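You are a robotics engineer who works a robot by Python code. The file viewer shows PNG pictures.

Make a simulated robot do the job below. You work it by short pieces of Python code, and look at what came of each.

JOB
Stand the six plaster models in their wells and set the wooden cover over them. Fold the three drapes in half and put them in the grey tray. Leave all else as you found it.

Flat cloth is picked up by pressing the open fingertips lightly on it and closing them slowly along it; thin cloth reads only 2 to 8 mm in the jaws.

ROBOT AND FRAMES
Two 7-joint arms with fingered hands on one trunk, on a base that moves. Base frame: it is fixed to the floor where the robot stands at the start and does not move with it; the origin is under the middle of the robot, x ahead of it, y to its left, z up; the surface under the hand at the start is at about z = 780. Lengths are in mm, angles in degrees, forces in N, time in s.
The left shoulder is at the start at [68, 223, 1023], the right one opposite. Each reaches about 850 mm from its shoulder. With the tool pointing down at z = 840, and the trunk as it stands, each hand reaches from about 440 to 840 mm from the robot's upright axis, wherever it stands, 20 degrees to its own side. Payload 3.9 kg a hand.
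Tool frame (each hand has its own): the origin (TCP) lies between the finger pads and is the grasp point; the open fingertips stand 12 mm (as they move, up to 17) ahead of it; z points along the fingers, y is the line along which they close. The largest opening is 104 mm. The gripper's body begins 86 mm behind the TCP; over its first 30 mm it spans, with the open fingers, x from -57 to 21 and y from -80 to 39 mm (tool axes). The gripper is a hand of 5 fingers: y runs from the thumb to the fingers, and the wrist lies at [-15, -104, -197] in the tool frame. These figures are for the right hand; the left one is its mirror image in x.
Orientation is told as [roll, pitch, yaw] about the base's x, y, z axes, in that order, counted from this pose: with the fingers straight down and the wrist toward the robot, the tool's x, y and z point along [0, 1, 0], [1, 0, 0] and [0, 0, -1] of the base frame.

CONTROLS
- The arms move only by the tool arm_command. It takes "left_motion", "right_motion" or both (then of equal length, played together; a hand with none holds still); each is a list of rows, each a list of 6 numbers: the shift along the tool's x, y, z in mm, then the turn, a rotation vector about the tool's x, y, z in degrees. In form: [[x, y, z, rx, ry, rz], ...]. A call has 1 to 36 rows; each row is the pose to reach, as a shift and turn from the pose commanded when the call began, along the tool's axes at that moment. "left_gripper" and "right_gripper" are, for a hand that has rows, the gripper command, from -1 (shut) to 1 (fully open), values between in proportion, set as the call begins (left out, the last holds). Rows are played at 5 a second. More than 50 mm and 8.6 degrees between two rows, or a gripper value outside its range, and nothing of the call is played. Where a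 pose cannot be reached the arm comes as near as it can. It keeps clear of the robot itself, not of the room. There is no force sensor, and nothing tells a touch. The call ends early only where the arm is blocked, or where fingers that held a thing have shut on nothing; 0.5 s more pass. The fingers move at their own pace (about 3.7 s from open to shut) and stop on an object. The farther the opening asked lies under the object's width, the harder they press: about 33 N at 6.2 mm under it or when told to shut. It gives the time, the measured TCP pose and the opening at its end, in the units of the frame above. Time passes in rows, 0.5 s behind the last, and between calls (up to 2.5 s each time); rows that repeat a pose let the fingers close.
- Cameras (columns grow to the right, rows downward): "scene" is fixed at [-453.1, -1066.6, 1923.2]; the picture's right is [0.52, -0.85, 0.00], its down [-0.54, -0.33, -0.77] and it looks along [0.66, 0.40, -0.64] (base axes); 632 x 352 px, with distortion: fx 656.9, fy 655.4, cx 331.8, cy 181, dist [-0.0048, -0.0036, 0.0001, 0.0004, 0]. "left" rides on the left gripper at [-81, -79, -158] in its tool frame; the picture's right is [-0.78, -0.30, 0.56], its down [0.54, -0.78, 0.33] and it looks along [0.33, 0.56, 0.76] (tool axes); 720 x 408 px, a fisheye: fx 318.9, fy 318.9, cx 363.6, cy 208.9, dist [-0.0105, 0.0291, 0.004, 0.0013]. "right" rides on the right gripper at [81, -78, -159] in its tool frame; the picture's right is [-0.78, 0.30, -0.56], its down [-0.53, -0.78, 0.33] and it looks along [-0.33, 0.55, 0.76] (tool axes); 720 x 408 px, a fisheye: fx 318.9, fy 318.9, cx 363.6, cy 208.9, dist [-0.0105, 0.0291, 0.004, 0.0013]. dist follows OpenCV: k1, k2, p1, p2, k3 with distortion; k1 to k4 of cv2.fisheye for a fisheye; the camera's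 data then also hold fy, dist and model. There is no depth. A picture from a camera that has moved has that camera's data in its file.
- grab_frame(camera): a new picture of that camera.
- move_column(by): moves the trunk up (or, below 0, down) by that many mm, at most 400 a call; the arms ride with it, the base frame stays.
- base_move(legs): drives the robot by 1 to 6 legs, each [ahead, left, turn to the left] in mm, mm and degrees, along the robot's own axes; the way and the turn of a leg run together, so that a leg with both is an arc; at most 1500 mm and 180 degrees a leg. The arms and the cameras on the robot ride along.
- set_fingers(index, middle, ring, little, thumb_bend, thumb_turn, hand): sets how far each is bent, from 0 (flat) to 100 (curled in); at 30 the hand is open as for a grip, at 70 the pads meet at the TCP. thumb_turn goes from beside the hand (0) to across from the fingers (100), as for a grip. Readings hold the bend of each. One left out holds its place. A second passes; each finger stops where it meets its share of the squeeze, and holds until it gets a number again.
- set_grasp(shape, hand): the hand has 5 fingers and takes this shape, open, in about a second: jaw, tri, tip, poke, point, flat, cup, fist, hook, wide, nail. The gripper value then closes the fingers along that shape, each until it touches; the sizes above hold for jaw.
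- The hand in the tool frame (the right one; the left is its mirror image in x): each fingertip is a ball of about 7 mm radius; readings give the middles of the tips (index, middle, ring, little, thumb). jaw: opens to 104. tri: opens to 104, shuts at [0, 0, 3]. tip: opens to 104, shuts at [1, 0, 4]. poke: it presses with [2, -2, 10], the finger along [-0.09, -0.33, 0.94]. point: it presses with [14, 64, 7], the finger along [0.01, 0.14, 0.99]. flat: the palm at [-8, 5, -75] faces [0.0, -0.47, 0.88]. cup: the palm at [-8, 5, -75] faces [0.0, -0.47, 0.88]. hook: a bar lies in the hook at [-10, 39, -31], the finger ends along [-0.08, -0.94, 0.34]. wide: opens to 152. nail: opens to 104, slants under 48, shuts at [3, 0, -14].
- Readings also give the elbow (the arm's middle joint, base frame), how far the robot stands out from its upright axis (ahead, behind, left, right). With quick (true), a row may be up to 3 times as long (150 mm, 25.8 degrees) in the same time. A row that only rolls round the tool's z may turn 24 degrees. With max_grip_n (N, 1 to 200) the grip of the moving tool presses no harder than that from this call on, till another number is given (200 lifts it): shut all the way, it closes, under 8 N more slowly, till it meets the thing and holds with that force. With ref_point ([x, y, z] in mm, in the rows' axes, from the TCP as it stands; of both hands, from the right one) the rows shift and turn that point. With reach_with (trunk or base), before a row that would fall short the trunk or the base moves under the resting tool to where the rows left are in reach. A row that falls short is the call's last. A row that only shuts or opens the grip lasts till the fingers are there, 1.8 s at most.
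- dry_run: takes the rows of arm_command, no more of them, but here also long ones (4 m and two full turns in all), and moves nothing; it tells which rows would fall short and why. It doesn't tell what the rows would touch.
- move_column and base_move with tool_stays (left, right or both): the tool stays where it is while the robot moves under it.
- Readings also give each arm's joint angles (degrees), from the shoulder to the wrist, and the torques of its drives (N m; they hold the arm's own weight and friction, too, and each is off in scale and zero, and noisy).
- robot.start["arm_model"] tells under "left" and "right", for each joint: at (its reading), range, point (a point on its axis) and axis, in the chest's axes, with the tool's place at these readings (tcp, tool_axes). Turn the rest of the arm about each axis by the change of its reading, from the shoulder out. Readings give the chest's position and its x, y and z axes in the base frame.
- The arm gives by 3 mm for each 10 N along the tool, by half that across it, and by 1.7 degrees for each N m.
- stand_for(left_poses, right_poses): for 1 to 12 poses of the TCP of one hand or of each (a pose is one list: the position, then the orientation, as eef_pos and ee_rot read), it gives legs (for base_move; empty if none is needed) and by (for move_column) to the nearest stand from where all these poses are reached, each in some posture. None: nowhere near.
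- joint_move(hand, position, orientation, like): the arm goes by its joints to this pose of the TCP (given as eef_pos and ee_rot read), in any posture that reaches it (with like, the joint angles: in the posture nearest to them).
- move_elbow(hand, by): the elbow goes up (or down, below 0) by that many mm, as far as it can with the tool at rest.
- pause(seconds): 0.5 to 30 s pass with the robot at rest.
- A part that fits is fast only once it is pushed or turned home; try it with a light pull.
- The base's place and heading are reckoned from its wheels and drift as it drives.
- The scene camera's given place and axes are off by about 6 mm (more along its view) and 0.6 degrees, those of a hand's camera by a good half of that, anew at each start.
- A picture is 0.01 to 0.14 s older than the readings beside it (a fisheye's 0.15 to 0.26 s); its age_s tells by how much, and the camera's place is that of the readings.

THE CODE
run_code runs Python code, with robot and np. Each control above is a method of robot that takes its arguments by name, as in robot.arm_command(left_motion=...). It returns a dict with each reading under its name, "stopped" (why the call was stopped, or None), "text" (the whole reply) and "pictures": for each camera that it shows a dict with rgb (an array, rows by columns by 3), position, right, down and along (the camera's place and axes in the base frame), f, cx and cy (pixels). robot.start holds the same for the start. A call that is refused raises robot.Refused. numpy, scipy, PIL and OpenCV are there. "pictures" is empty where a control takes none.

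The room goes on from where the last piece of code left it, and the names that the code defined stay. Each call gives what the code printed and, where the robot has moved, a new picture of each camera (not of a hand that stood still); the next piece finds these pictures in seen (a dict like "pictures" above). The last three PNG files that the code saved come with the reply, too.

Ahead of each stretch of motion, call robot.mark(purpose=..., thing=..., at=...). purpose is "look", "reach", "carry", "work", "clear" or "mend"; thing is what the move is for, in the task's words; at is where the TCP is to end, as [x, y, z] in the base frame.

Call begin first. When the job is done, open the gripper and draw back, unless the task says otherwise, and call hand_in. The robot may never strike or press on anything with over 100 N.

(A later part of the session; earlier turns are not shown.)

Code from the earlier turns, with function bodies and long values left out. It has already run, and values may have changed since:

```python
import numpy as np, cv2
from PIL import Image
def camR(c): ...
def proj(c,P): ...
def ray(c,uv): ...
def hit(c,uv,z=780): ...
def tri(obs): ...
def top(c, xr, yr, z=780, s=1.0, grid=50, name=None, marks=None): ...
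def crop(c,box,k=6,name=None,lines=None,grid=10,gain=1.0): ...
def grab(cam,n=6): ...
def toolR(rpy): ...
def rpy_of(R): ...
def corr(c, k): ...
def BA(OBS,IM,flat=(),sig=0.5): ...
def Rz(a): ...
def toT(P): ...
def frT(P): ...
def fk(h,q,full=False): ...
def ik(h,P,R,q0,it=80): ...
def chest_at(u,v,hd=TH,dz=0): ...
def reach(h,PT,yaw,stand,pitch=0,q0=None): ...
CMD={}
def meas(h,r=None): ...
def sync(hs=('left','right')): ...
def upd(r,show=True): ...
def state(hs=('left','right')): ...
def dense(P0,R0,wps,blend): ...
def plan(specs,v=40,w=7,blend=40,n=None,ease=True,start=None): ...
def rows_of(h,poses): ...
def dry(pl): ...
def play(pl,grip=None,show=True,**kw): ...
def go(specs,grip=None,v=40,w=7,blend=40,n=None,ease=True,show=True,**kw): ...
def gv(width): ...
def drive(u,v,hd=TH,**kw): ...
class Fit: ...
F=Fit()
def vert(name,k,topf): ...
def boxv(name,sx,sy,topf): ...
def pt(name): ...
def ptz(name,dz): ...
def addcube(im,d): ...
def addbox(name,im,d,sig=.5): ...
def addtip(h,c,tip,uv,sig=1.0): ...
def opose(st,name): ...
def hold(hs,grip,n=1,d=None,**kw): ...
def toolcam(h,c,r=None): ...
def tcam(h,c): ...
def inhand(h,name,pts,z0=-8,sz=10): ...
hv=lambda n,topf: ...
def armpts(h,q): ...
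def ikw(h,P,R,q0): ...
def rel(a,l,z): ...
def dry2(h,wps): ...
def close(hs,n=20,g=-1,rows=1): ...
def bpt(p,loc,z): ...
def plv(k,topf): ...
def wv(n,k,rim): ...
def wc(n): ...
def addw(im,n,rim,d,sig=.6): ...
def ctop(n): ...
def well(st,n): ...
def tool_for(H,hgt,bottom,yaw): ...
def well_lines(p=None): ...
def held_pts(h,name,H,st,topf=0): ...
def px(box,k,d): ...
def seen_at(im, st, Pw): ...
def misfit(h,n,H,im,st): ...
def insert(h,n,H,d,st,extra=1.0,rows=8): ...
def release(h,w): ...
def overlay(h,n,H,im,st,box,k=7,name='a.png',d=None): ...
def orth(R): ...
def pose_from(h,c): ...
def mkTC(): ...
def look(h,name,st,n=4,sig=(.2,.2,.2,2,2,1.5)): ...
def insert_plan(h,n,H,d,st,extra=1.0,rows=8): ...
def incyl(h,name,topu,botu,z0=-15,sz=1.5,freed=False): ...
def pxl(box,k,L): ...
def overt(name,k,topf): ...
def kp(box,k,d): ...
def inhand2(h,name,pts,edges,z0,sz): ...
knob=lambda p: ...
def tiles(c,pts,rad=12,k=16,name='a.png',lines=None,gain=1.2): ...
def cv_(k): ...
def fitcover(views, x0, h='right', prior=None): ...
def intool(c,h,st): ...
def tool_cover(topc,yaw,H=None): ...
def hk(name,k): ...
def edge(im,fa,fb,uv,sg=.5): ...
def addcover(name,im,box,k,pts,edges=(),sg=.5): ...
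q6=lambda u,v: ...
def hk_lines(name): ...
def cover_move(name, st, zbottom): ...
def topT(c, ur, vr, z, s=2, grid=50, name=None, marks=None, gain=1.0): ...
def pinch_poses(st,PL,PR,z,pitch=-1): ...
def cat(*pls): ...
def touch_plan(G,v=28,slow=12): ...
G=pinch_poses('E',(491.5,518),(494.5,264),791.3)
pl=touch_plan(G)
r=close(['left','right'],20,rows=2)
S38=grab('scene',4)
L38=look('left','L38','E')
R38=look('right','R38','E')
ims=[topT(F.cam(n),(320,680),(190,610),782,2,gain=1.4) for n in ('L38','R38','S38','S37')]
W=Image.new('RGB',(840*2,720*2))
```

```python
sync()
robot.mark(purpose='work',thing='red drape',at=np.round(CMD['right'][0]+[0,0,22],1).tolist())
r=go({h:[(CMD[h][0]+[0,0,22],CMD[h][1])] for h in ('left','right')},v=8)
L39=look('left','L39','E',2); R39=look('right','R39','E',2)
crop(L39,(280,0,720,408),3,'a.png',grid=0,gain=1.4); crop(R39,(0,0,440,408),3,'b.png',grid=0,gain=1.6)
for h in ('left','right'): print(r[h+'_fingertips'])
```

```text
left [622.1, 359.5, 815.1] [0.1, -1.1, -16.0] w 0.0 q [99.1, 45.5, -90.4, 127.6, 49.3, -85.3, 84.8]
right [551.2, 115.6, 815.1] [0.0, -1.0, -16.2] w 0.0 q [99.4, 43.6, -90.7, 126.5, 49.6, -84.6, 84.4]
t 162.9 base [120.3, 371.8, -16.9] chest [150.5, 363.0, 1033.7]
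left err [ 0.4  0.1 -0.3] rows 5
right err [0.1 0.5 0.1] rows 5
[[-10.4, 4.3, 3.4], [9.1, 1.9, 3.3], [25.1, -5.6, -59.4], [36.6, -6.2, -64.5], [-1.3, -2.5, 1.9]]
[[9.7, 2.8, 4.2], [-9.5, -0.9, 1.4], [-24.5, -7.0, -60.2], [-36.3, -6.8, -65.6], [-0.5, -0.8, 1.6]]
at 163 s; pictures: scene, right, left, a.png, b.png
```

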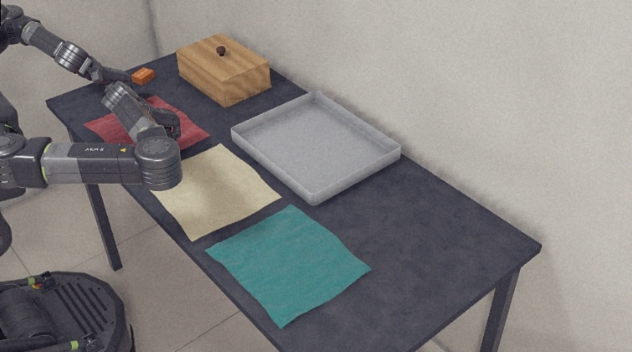

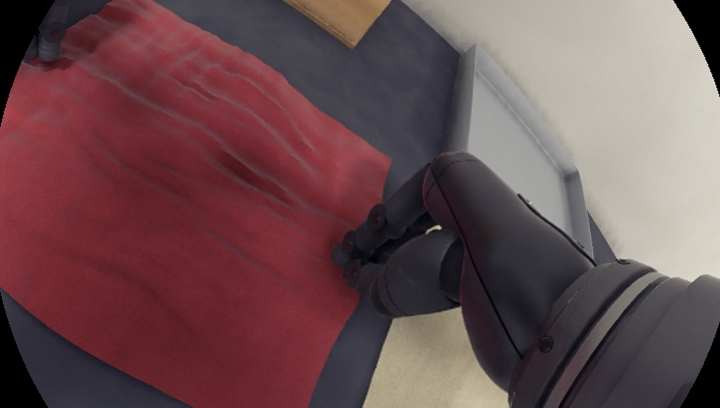

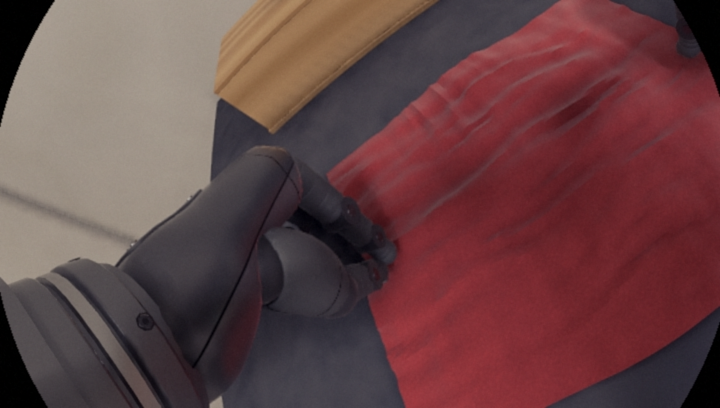

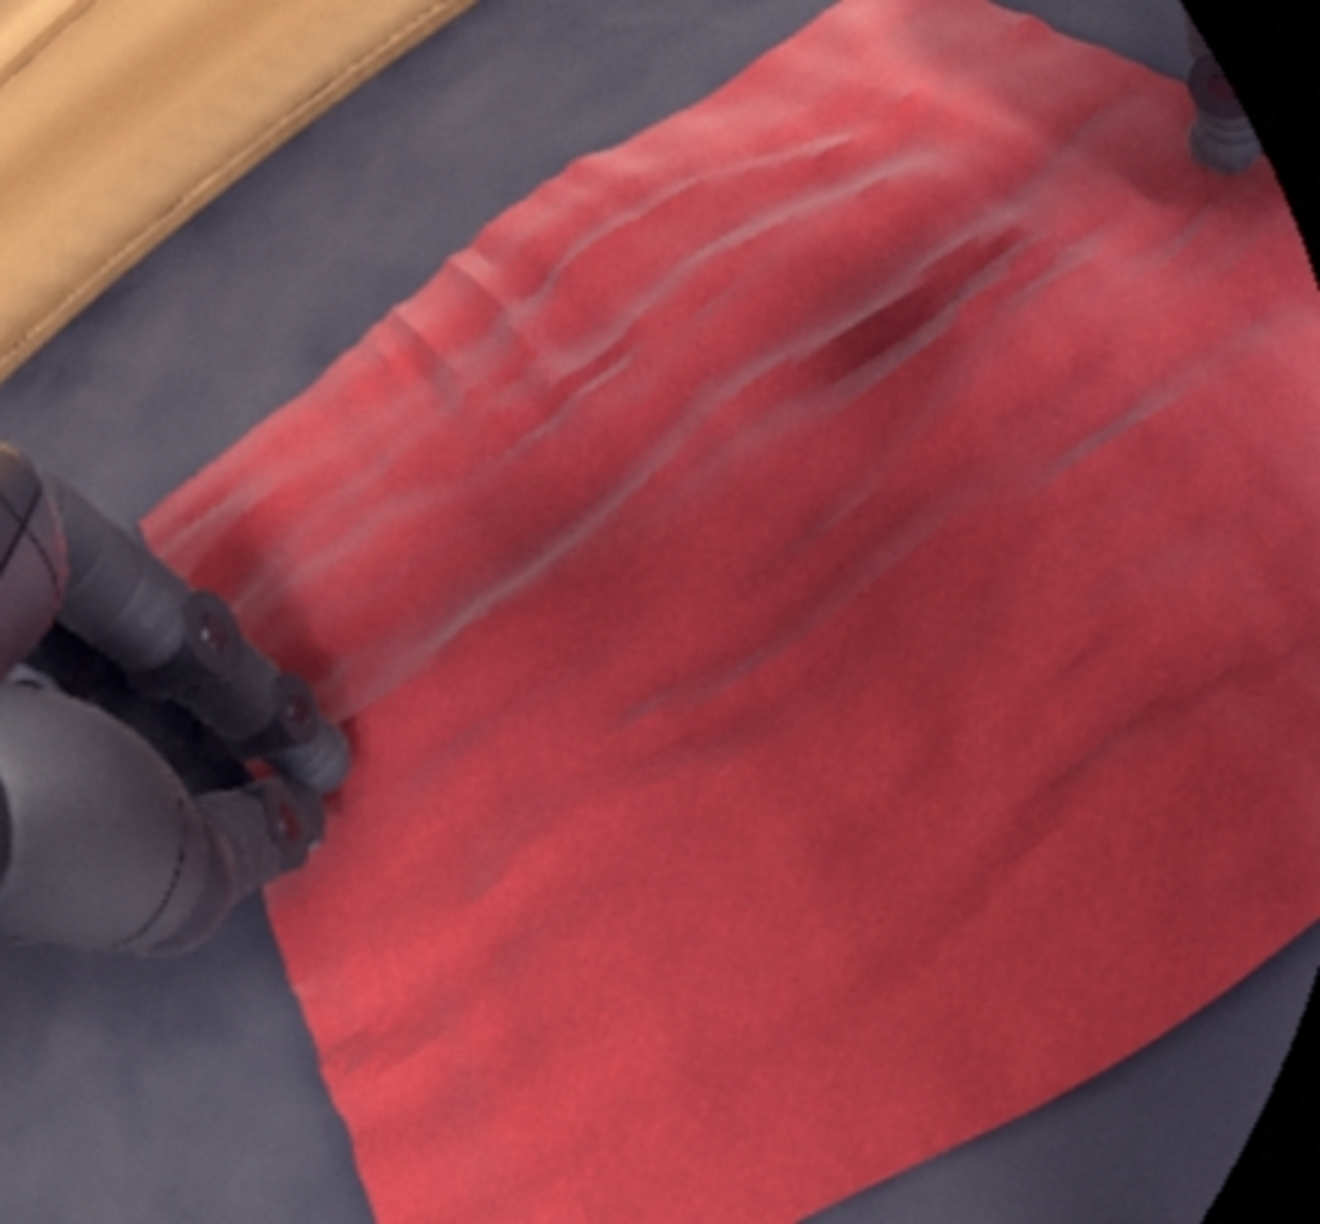

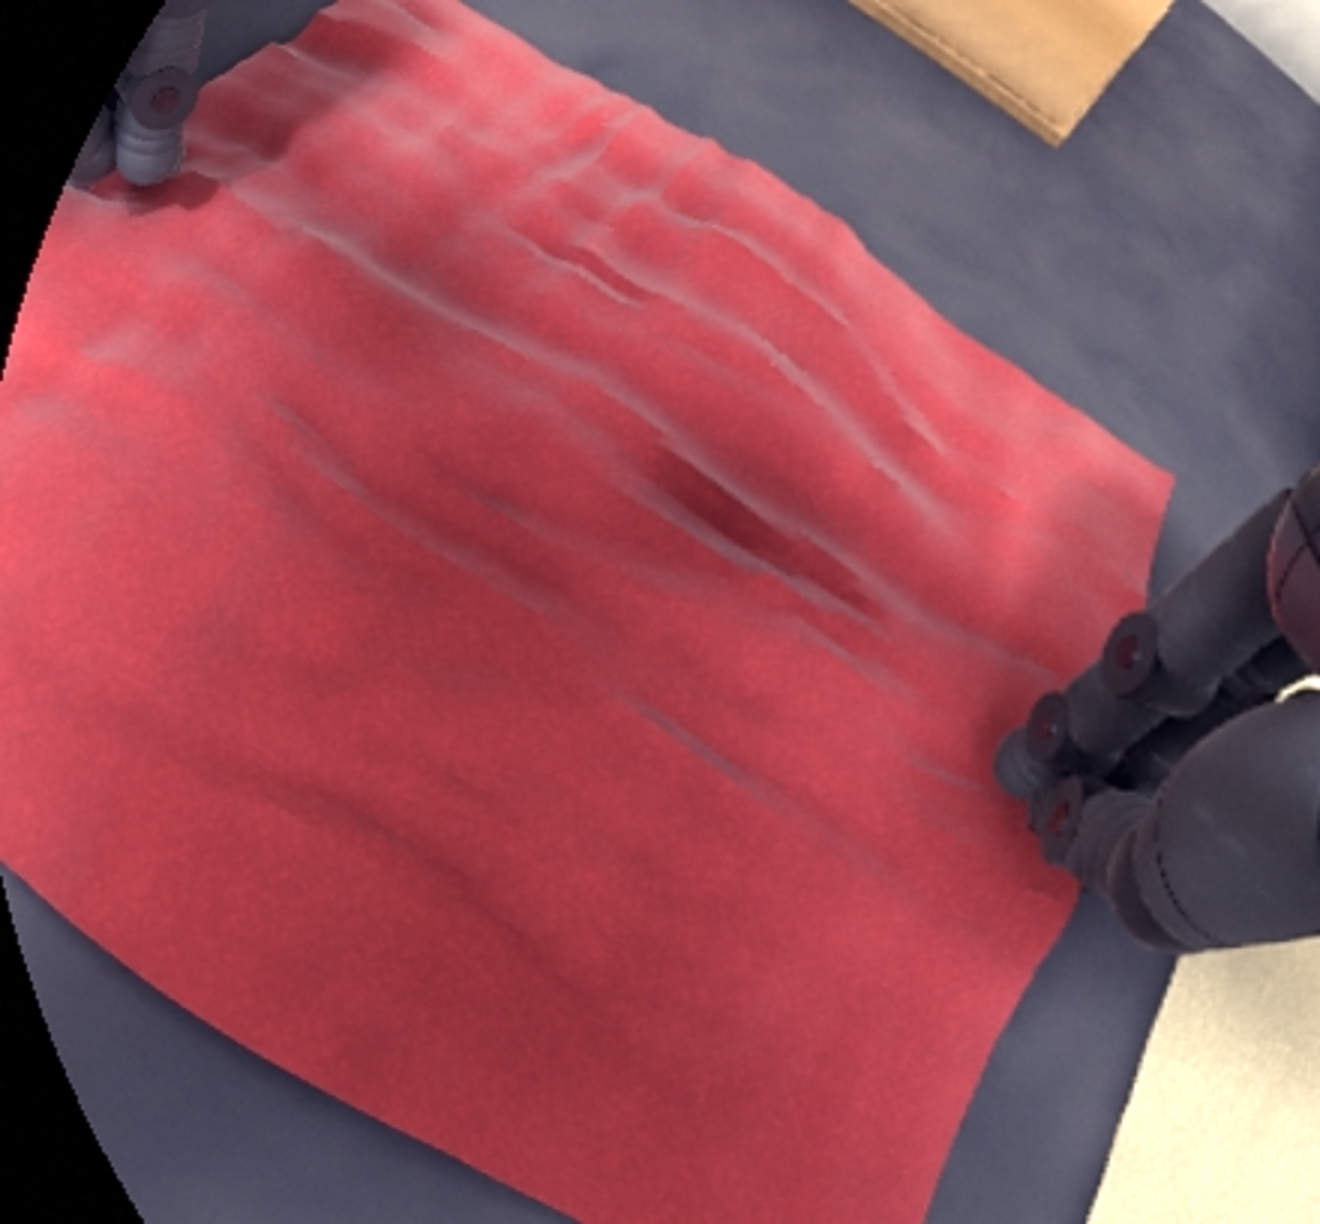

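```python
S39=grab('scene',3); F.add_im('S39','scene',S39,'0')
ims=[topT(F.cam(n),(320,680),(190,610),782,2,gain=1.4) for n in ('L39','R39','S39','S38')]
W=Image.new('RGB',(840*2,720*2)); [W.paste(im,(840*(i%2),720*(i//2))) for i,im in enumerate(ims)]; W.save('a.png')
crop(R39,(0,0,140,120),9,'b.png',grid=0,gain=1.8); crop(L39,(580,0,720,120),9,'c.png',grid=0,gain=1.8)
```

```text
at 163 s; pictures: a.png, b.png, c.png
```

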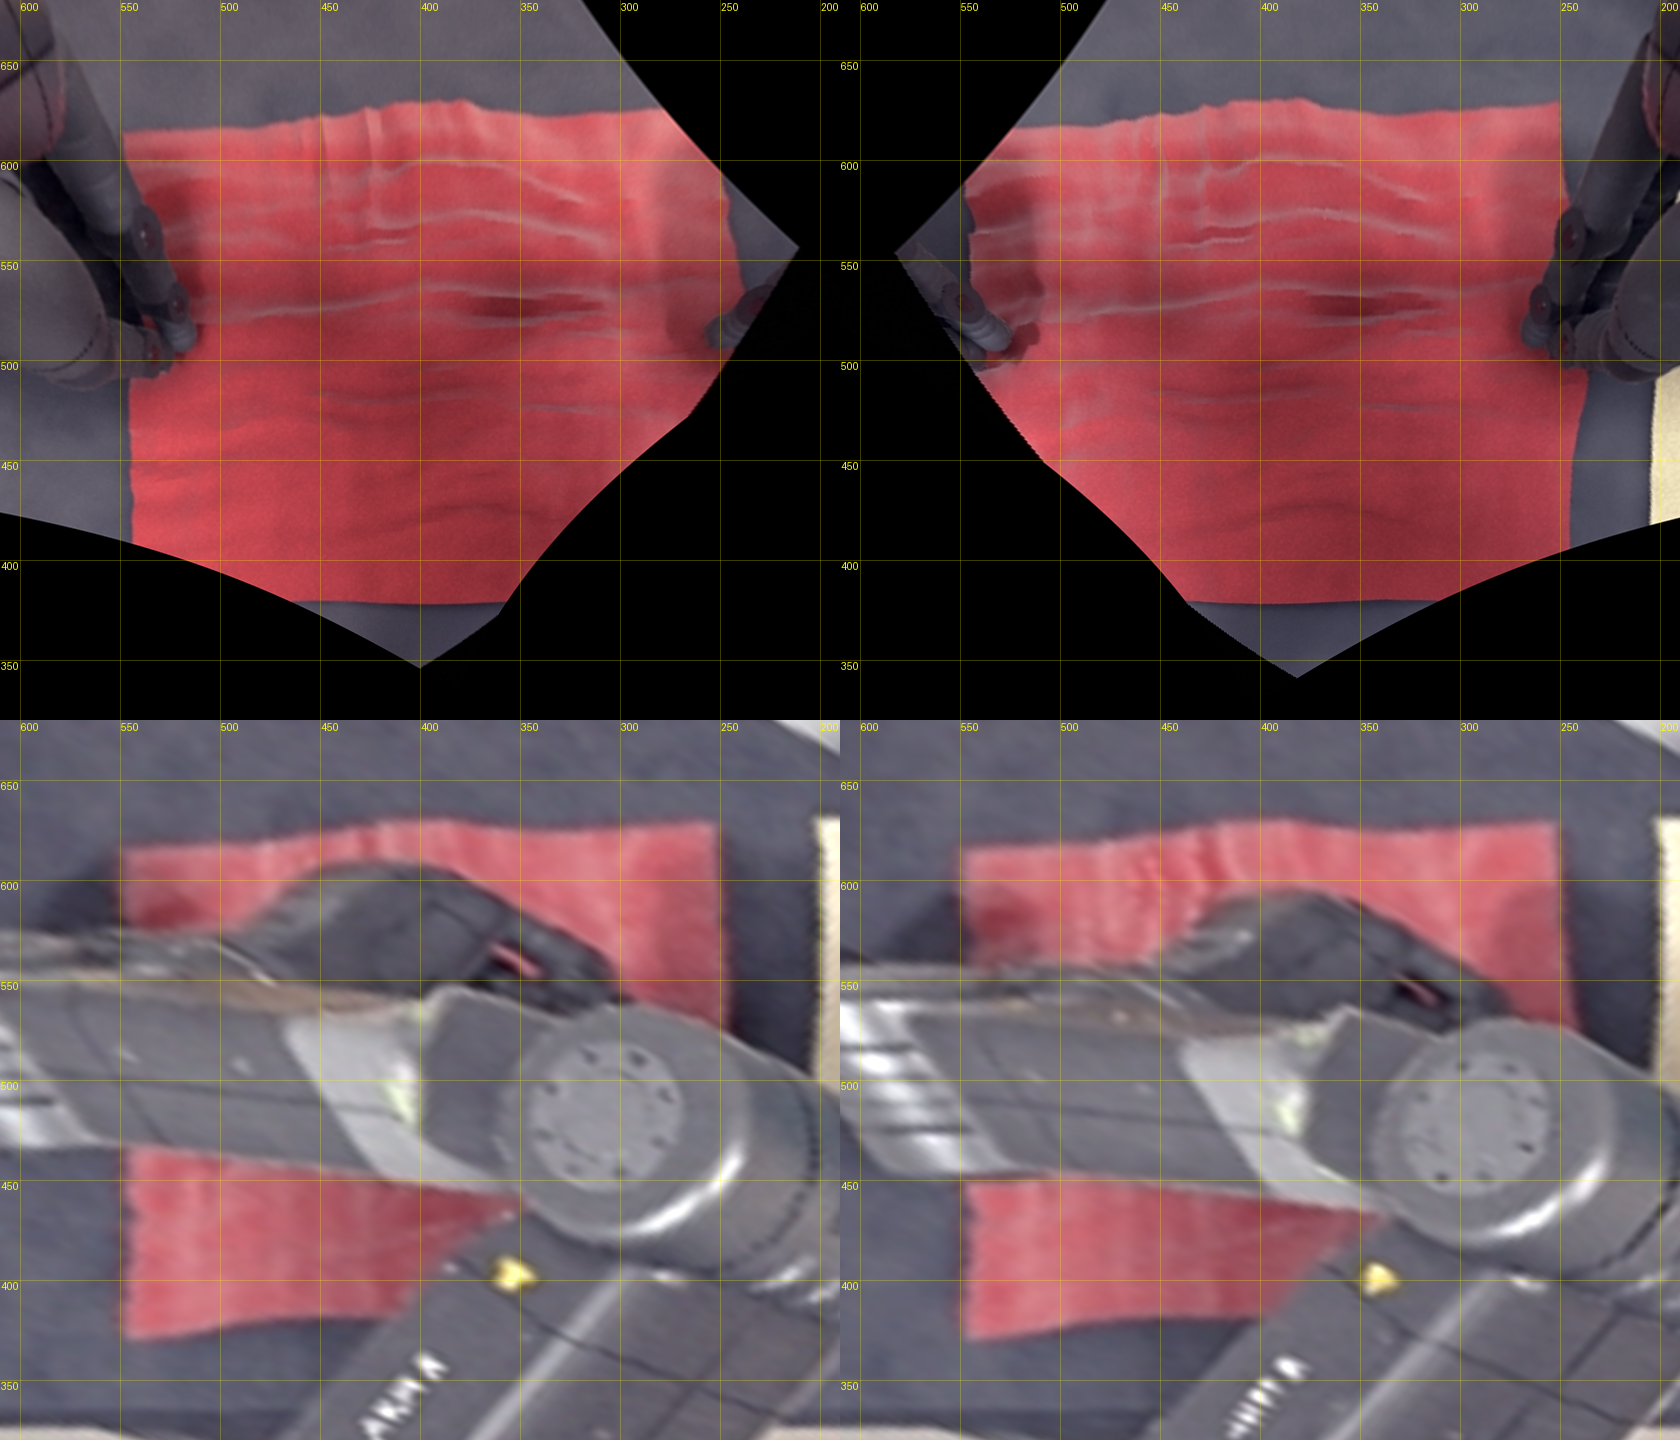

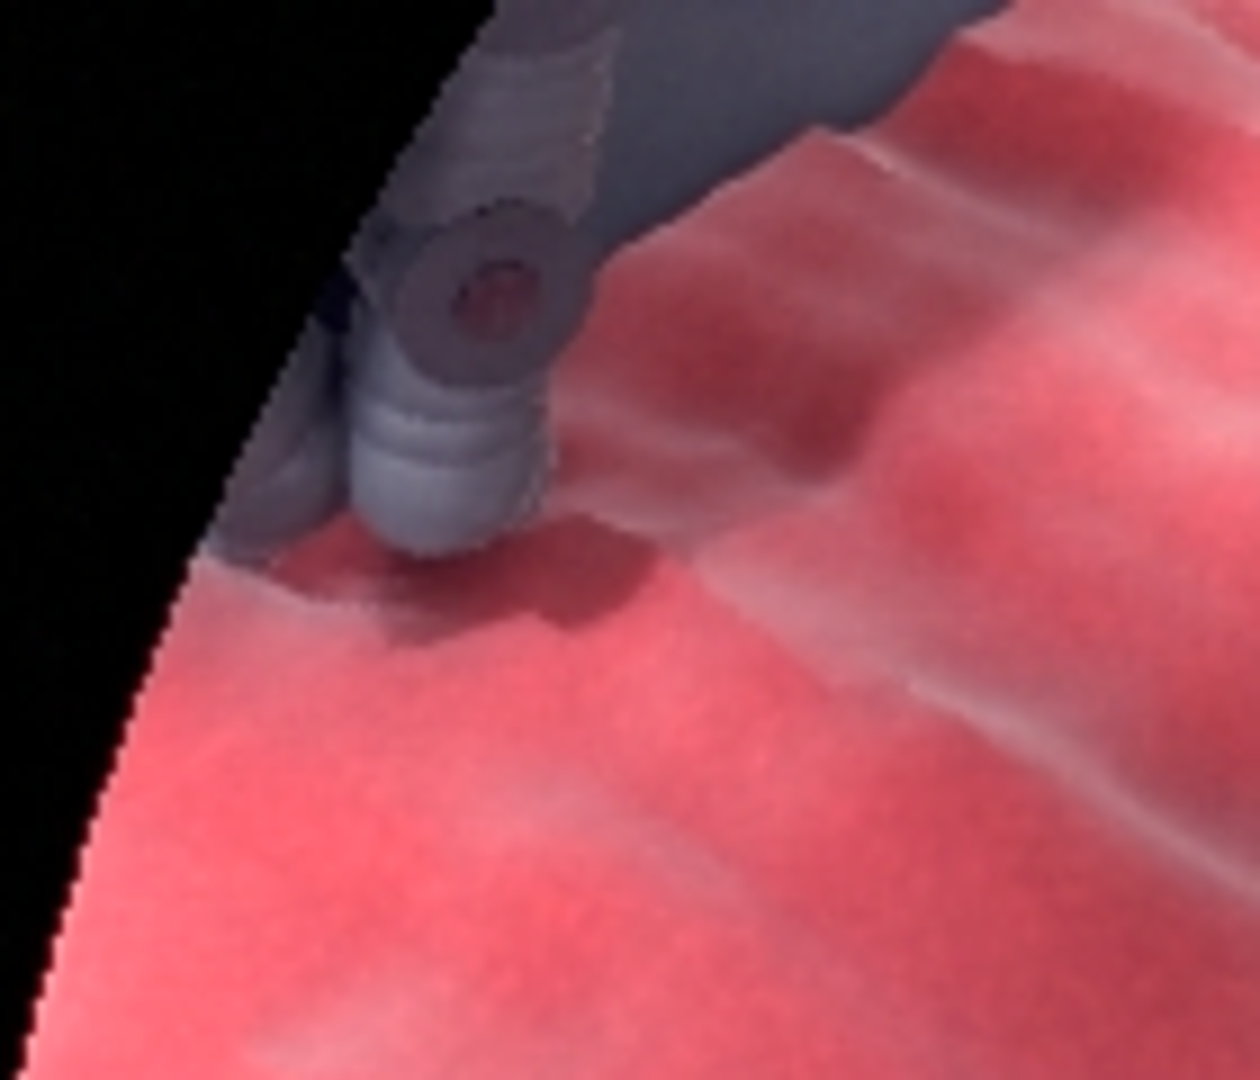

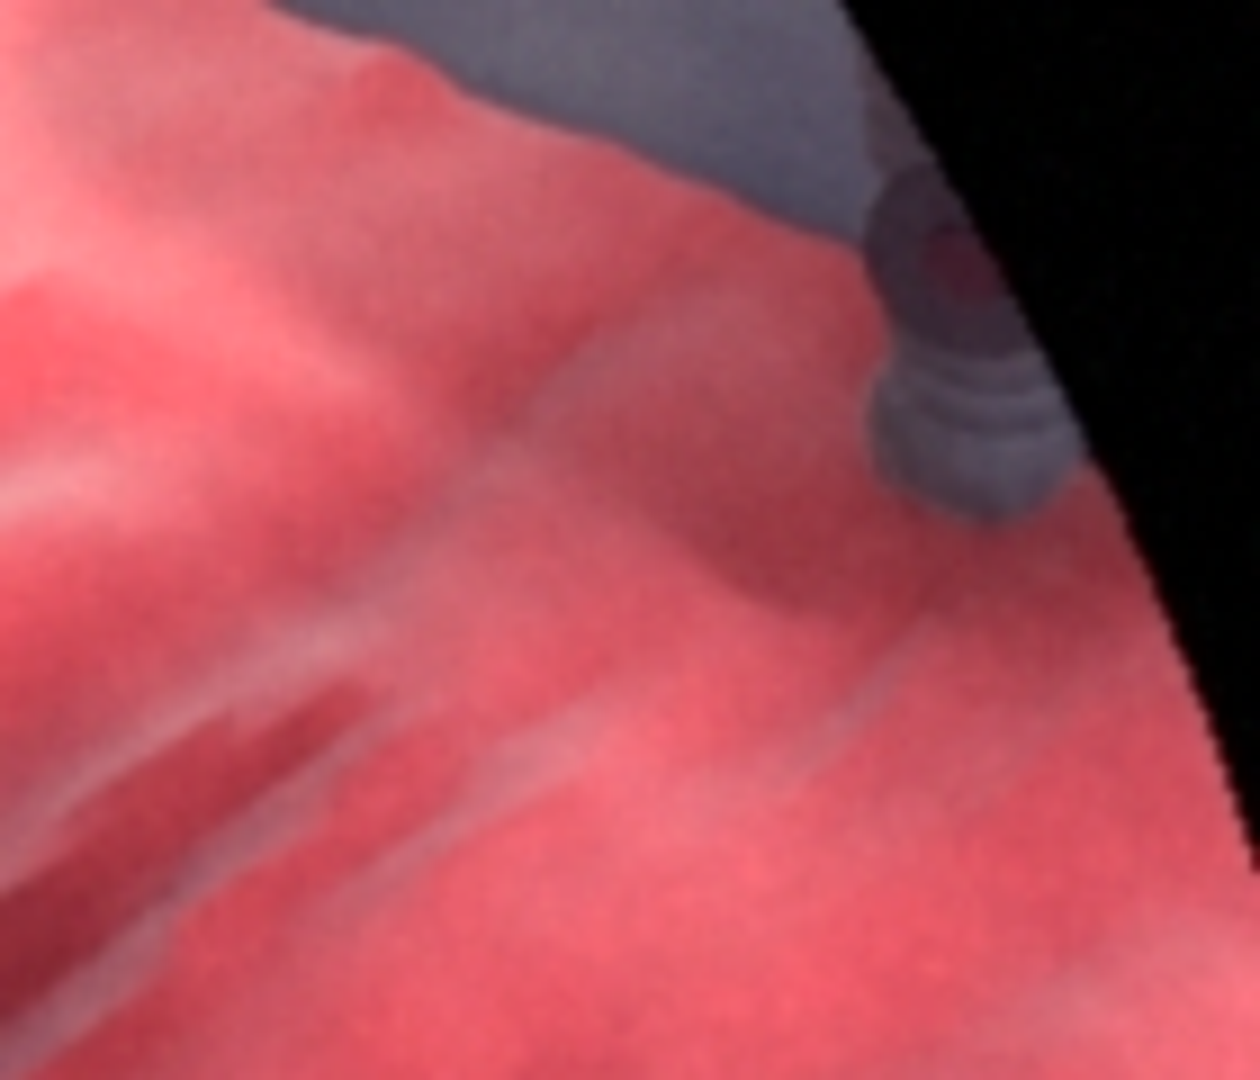

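```python
robot.mark(purpose='work',thing='red drape',at=np.round(CMD['right'][0]+[0,0,30],1).tolist())
r=go({h:[(CMD[h][0]+[0,0,30],CMD[h][1])] for h in ('left','right')},v=12)
L40=look('left','L40','E',2); R40=look('right','R40','E',2)
ims=[topT(F.cam(n),(320,680),(190,610),782,2,gain=1.4) for n in ('L40','R40')]
W=Image.new('RGB',(840*2,720)); [W.paste(im,(840*(i%2),720*(i//2))) for i,im in enumerate(ims)]; W.save('a.png')
for h in ('left','right'): print(r[h+'_fingertips'])
```

```text
left [622.3, 359.4, 845.2] [0.1, -1.1, -15.9] w 0.0 q [102.0, 45.5, -87.3, 127.6, 54.2, -87.5, 83.1]
right [551.0, 114.7, 844.9] [0.0, -1.0, -16.1] w 0.0 q [102.3, 43.8, -87.7, 126.5, 54.3, -86.7, 82.6]
t 164.4 base [120.3, 371.8, -16.9] chest [150.5, 363.0, 1033.7]
left err [ 0.6  0.  -0.2] rows 5
right err [-0.1 -0.4 -0.1] rows 5
[[-10.4, 4.3, 3.4], [9.1, 1.9, 3.3], [24.7, -5.9, -61.2], [36.1, -7.2, -65.9], [-1.3, -2.5, 1.9]]
[[9.5, 2.1, 3.5], [-11.9, 4.2, 5.9], [-24.5, -5.9, -61.2], [-36.0, -6.9, -66.5], [-2.1, -2.8, -0.2]]
at 164 s; pictures: scene, right, left, a.png
```

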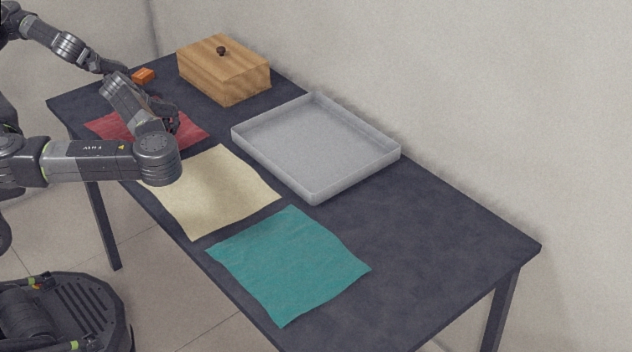

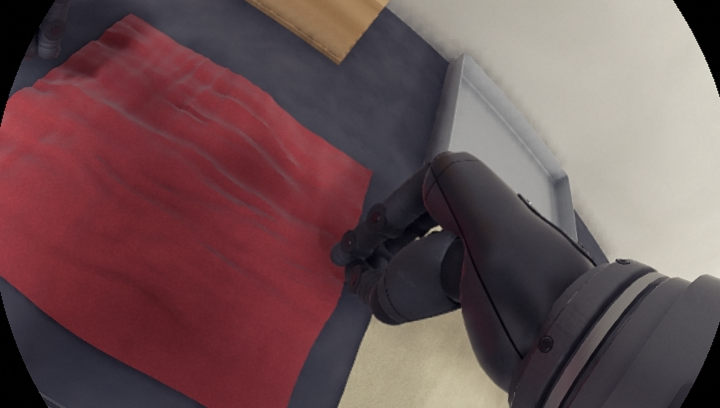

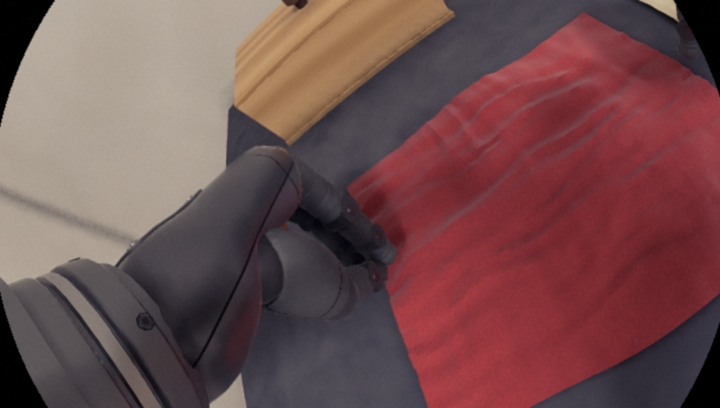

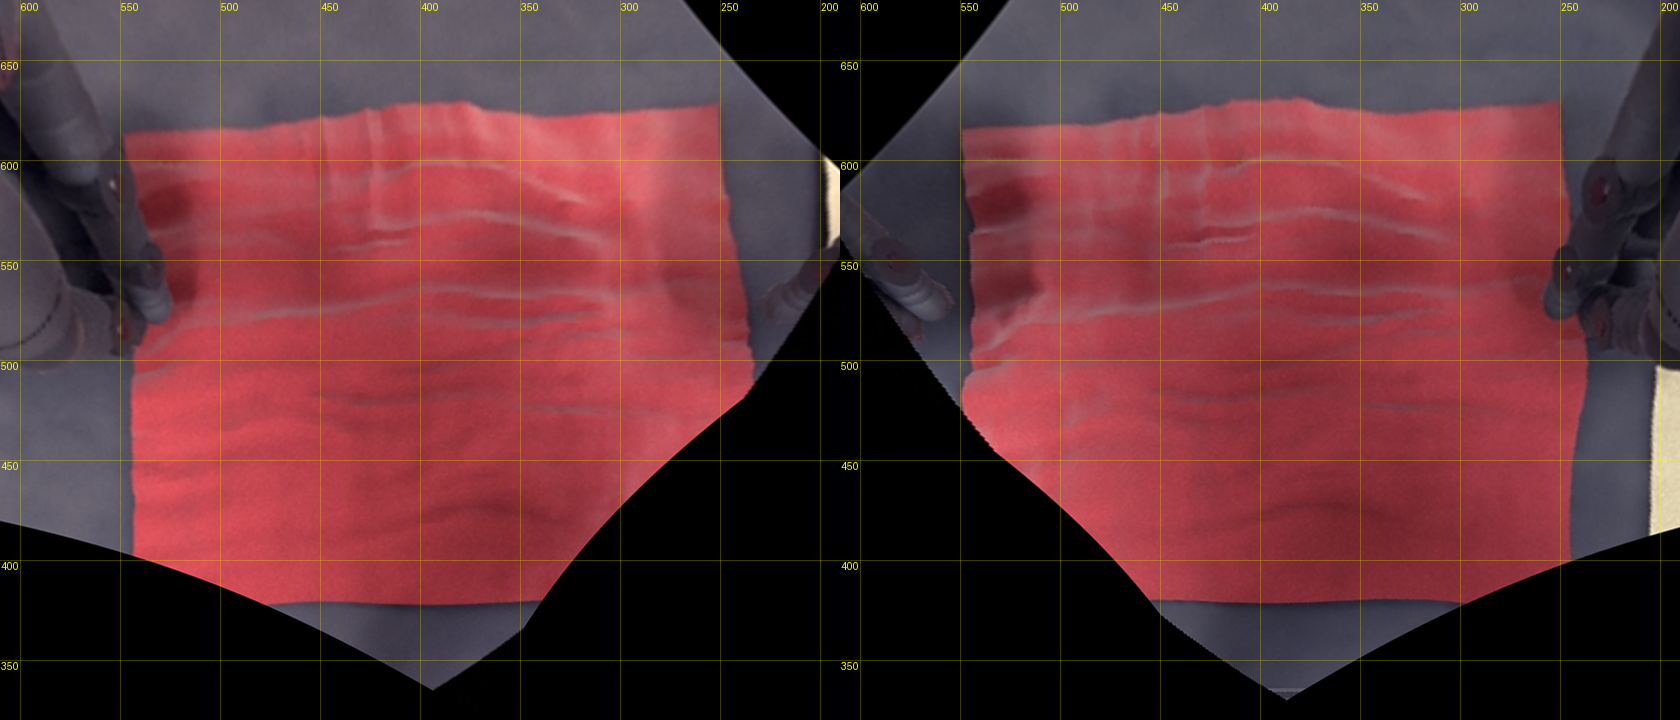

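```python
G=pinch_poses('E',(498.5,516),(504,266),789.6,pitch=-1)
robot.mark(purpose='mend',thing='red drape',at=np.round(G['right'][0],1).tolist())
try:
    r=upd(robot.set_grasp(shape='jaw',hand='both'))
except robot.Refused as e:
    print('refused',e)
    for h in ('left','right'): r=upd(robot.set_grasp(shape='jaw',hand=h))
for h in ('left','right'): print(r[h+'_fingertips'],r[h+'_width'])
sync()
pl=touch_plan(G,v=20); r=play(pl)
for h in ('left','right'): print(r[h+'_fingertips'],r[h+'_joint torques'])
def tipsz(r):
    for h in ('left','right'):
        P,R=meas(h); T=np.array(r[h+'_fingertips'])@R.T+P; print(h,'w',r[h+'_width'],'dz',round(P[2]-CMD[h][0][2],1),'tips (u,v,zlow)',[np.round(toT(F.w_of(CUR,T[i]))-[0,0,7],1).tolist() for i in (0,1,2,4)])
CUR='E'; tipsz(r)
def views(tag,st,ur,vr,z=782,n=2,gain=1.4):
    look('left','L'+tag,st,n); look('right','R'+tag,st,n)
    ims=[topT(F.cam(c+tag),ur,vr,z,2,gain=gain) for c in 'LR']
    W=Image.new('RGB',(ims[0].width*2,ims[0].height)); [W.paste(im,(im.width*i,0)) for i,im in enumerate(ims)]; W.save('a.png')
views('41','E',(320,680),(190,610))
```

```text
refused no such shape or hand
left [622.0, 359.2, 845.1] [0.1, -1.1, -16.0] w 97.3 q [102.0, 45.4, -87.3, 127.6, 54.1, -87.5, 83.1]
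right [551.3, 115.4, 844.7] [0.0, -1.0, -16.2] w 0.0 q [102.3, 43.7, -87.7, 126.5, 54.3, -86.7, 82.7]
t 165.3 base [120.3, 371.8, -16.9] chest [150.6, 363.0, 1033.7]
left [622.0, 359.2, 845.1] [0.1, -1.1, -16.0] w 103.4 q [102.0, 45.4, -87.3, 127.6, 54.1, -87.6, 83.2]
right [551.3, 115.4, 844.7] [0.0, -1.0, -16.1] w 97.7 q [102.3, 43.7, -87.7, 126.5, 54.3, -86.7, 82.7]
t 166.3 base [120.3, 371.8, -16.9] chest [150.6, 362.9, 1033.7]
[[-6.1, 58.1, 3.2], [10.3, 59.8, 4.2], [27.5, 60.0, 0.8], [43.4, 56.7, -18.6], [0.4, -58.9, 1.8]] 103.4
[[9.0, 57.0, 3.6], [-12.4, 56.4, 6.3], [-29.1, 55.5, 0.7], [-43.7, 46.1, -14.1], [-1.9, -58.9, 2.3]] 97.7
left [626.1, 356.0, 791.0] [0.1, -1.1, -15.5] w 103.4 q [96.1, 44.6, -92.1, 125.9, 45.3, -83.7, 85.9]
right [559.3, 114.6, 790.8] [0.0, -1.2, -15.6] w 101.1 q [96.5, 43.2, -92.4, 124.3, 45.6, -81.7, 84.0]
t 168.1 base [120.3, 371.8, -16.9] chest [149.8, 363.3, 1034.1]
left err [-0.   0.4  1.4] rows 6
right err [-0.3  0.   1.2] rows 6
[[-6.1, 58.1, 3.2], [10.3, 59.8, 4.2], [27.5, 60.0, 0.8], [43.4, 56.7, -18.6], [0.4, -58.9, 1.8]] [10.88, 0.69, 5.85, 0.53, -0.41, -0.03, 0.07]
[[5.9, 57.3, 2.5], [-10.6, 59.5, 4.5], [-28.3, 61.1, 0.6], [-42.8, 57.4, -19.1], [0.5, -60.2, 1.0]] [11.77, 1.35, 4.84, -0.23, -0.63, -0.08, 0.01]
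left w 103.4 dz 1.4 tips (u,v,zlow) [[556.6, 511.4, 781.9], [558.0, 527.9, 781.0], [557.8, 545.1, 784.4], [439.5, 515.5, 781.1]]
right w 101.1 dz 1.2 tips (u,v,zlow) [[560.9, 272.9, 782.5], [563.4, 256.4, 780.5], [565.3, 238.8, 784.5], [443.5, 265.3, 781.5]]
at 168 s; pictures: scene, right, left, a.png
```

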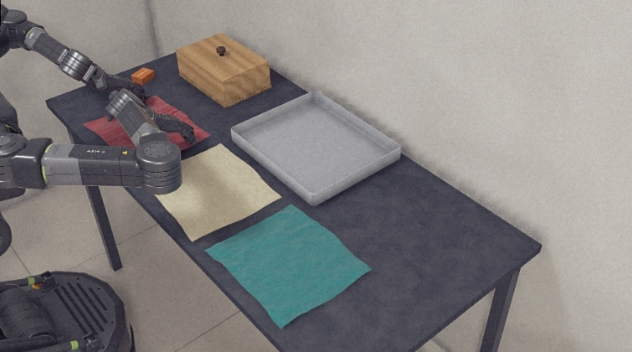

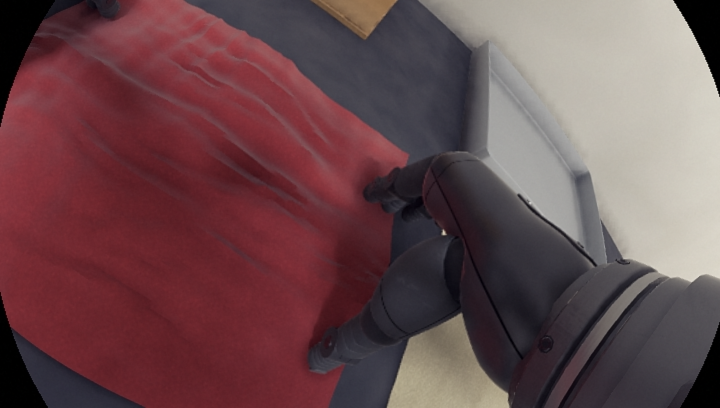

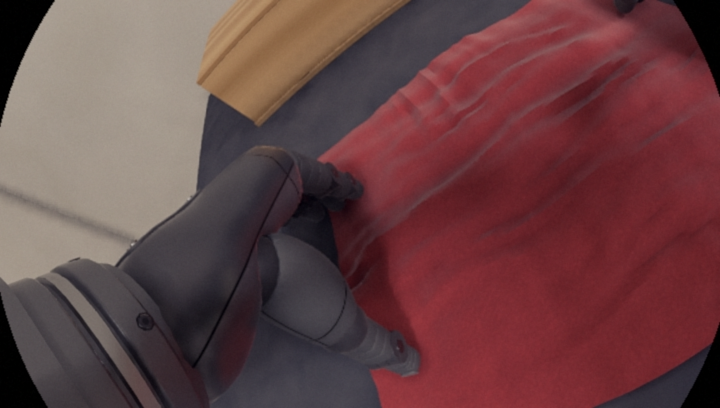

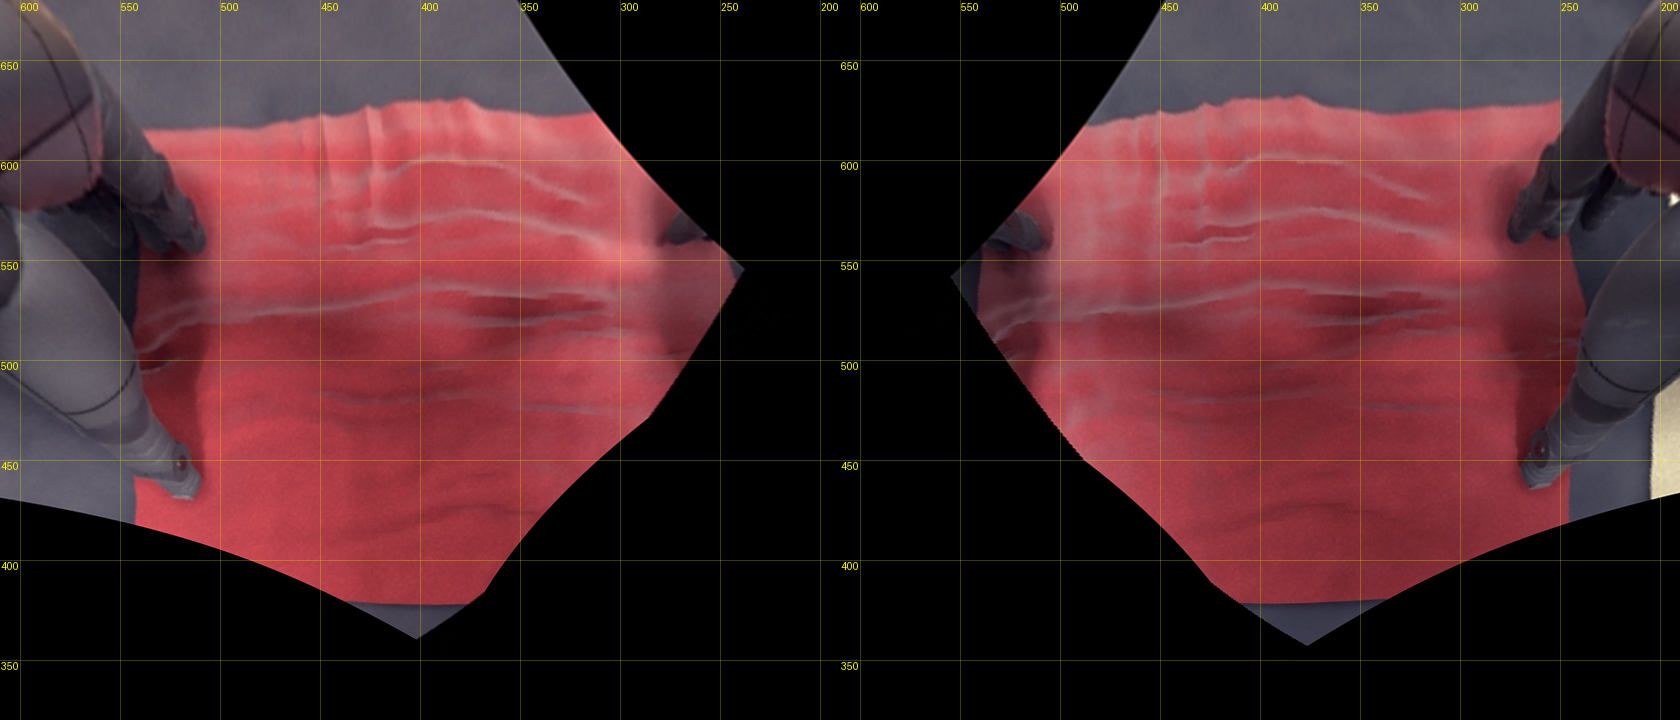

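```python
robot.mark(purpose='work',thing='red drape',at=np.round(G['right'][0],1).tolist())
H2=('left','right')
r=play({h:[(CMD[h][0]-[0,0,1.0],CMD[h][1])]*3 for h in H2},grip={h:gv(76) for h in H2},max_grip_n=30)
tipsz(r); print([r[h+'_joint torques'] for h in H2])
views('42','E',(320,680),(190,610))
```

```text
left [626.1, 355.8, 791.1] [0.1, -1.1, -15.5] w 80.2 q [96.1, 44.5, -92.1, 125.7, 45.3, -83.6, 85.8]
right [559.3, 114.7, 791.6] [0.0, -1.2, -15.6] w 76.8 q [96.5, 43.1, -92.3, 124.2, 45.7, -81.7, 83.8]
t 169.1 base [120.2, 371.8, -16.9] chest [149.0, 363.4, 1034.1]
left err [-0.   0.2  2.5] rows 3
right err [-0.3  0.1  3. ] rows 3
left w 80.2 dz 2.5 tips (u,v,zlow) [[543.4, 510.7, 780.8], [544.1, 528.2, 782.2], [543.7, 544.7, 785.3], [445.4, 515.2, 781.1]]
right w 76.8 dz 3.0 tips (u,v,zlow) [[545.5, 273.3, 781.9], [550.8, 256.2, 781.1], [547.8, 238.3, 786.7], [453.6, 265.5, 782.2]]
[[9.59, 0.32, 4.7, 0.54, -0.42, -0.04, 0.11], [11.36, 0.51, 3.89, -0.89, -0.4, 0.0, -0.02]]
at 170 s; pictures: scene, right, left, a.png
```

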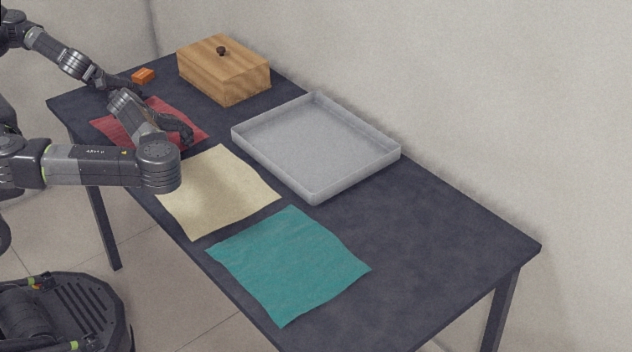

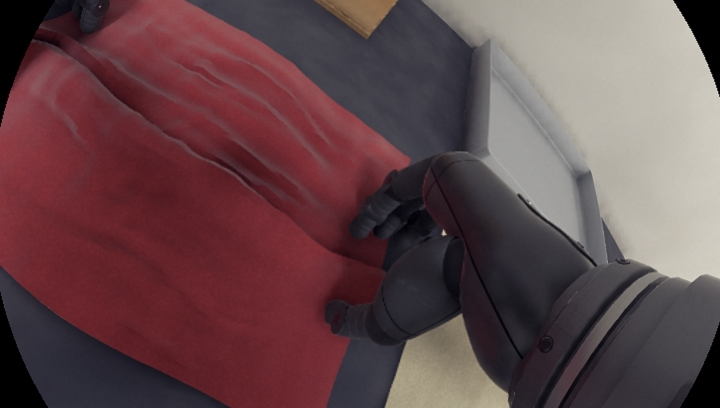

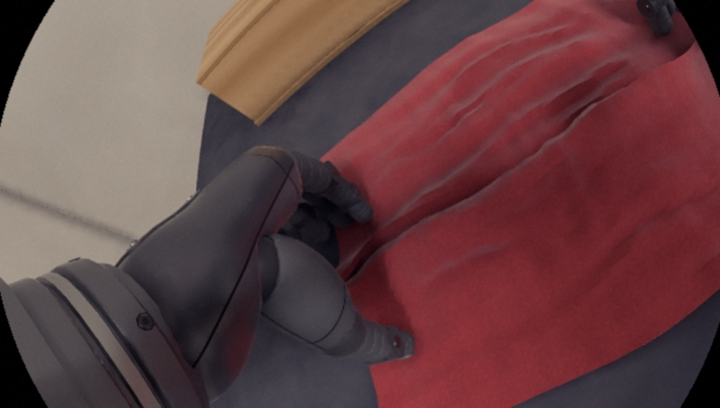

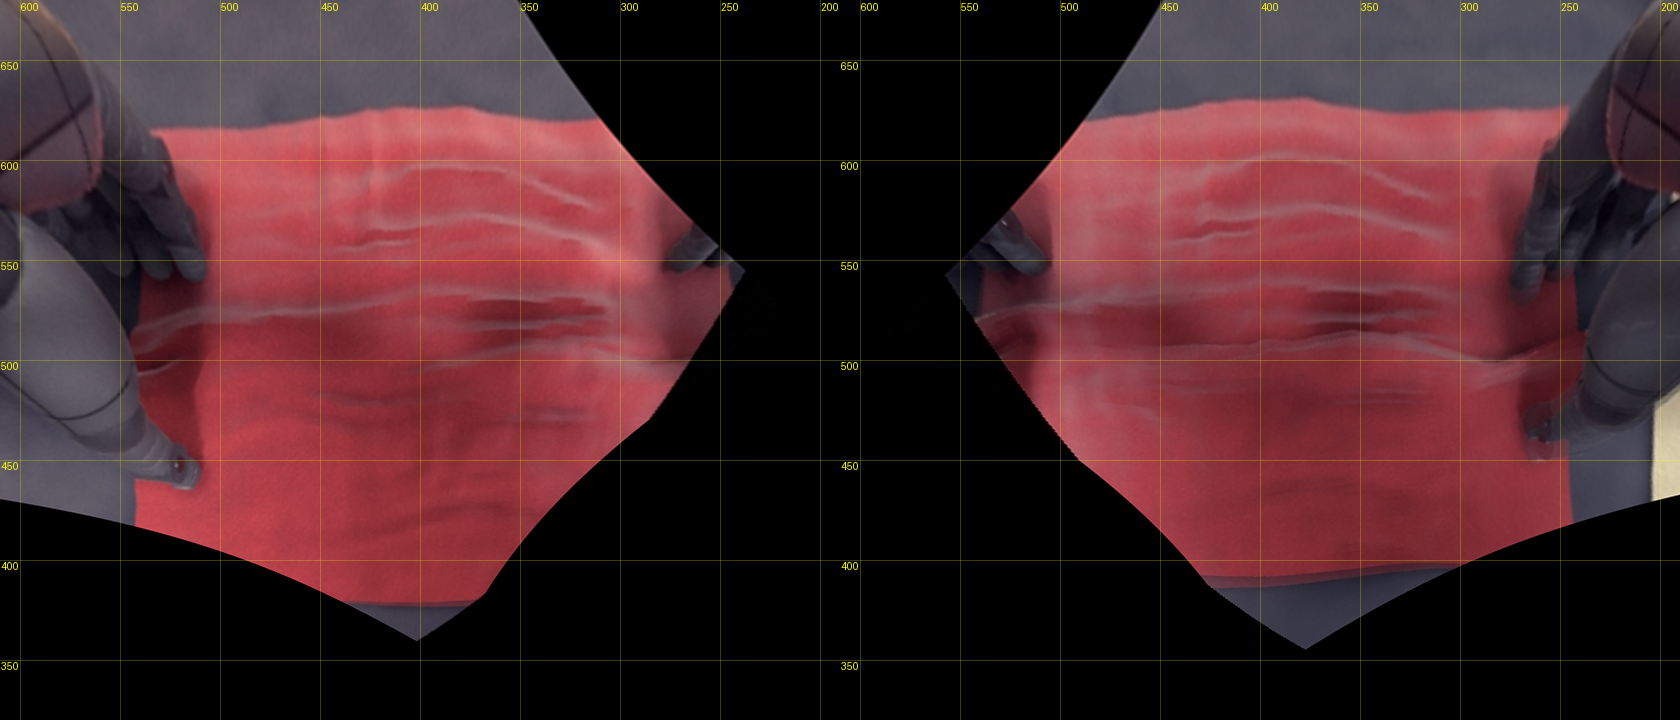

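```python
views('43','E',(320,680),(190,610))
L43=F.im['L43'][1]; R43=F.im['R43'][1]
crop(L43,(300,130,540,400),5,'b.png',grid=0,gain=1.7); crop(R43,(180,130,420,400),5,'c.png',grid=0,gain=2)
print([k for k in robot.grab_frame(camera='scene').keys()])
```

```text
['stopped', 'text', 'taken', 'pictures']
at 170 s; pictures: a.png, b.png, c.png
```

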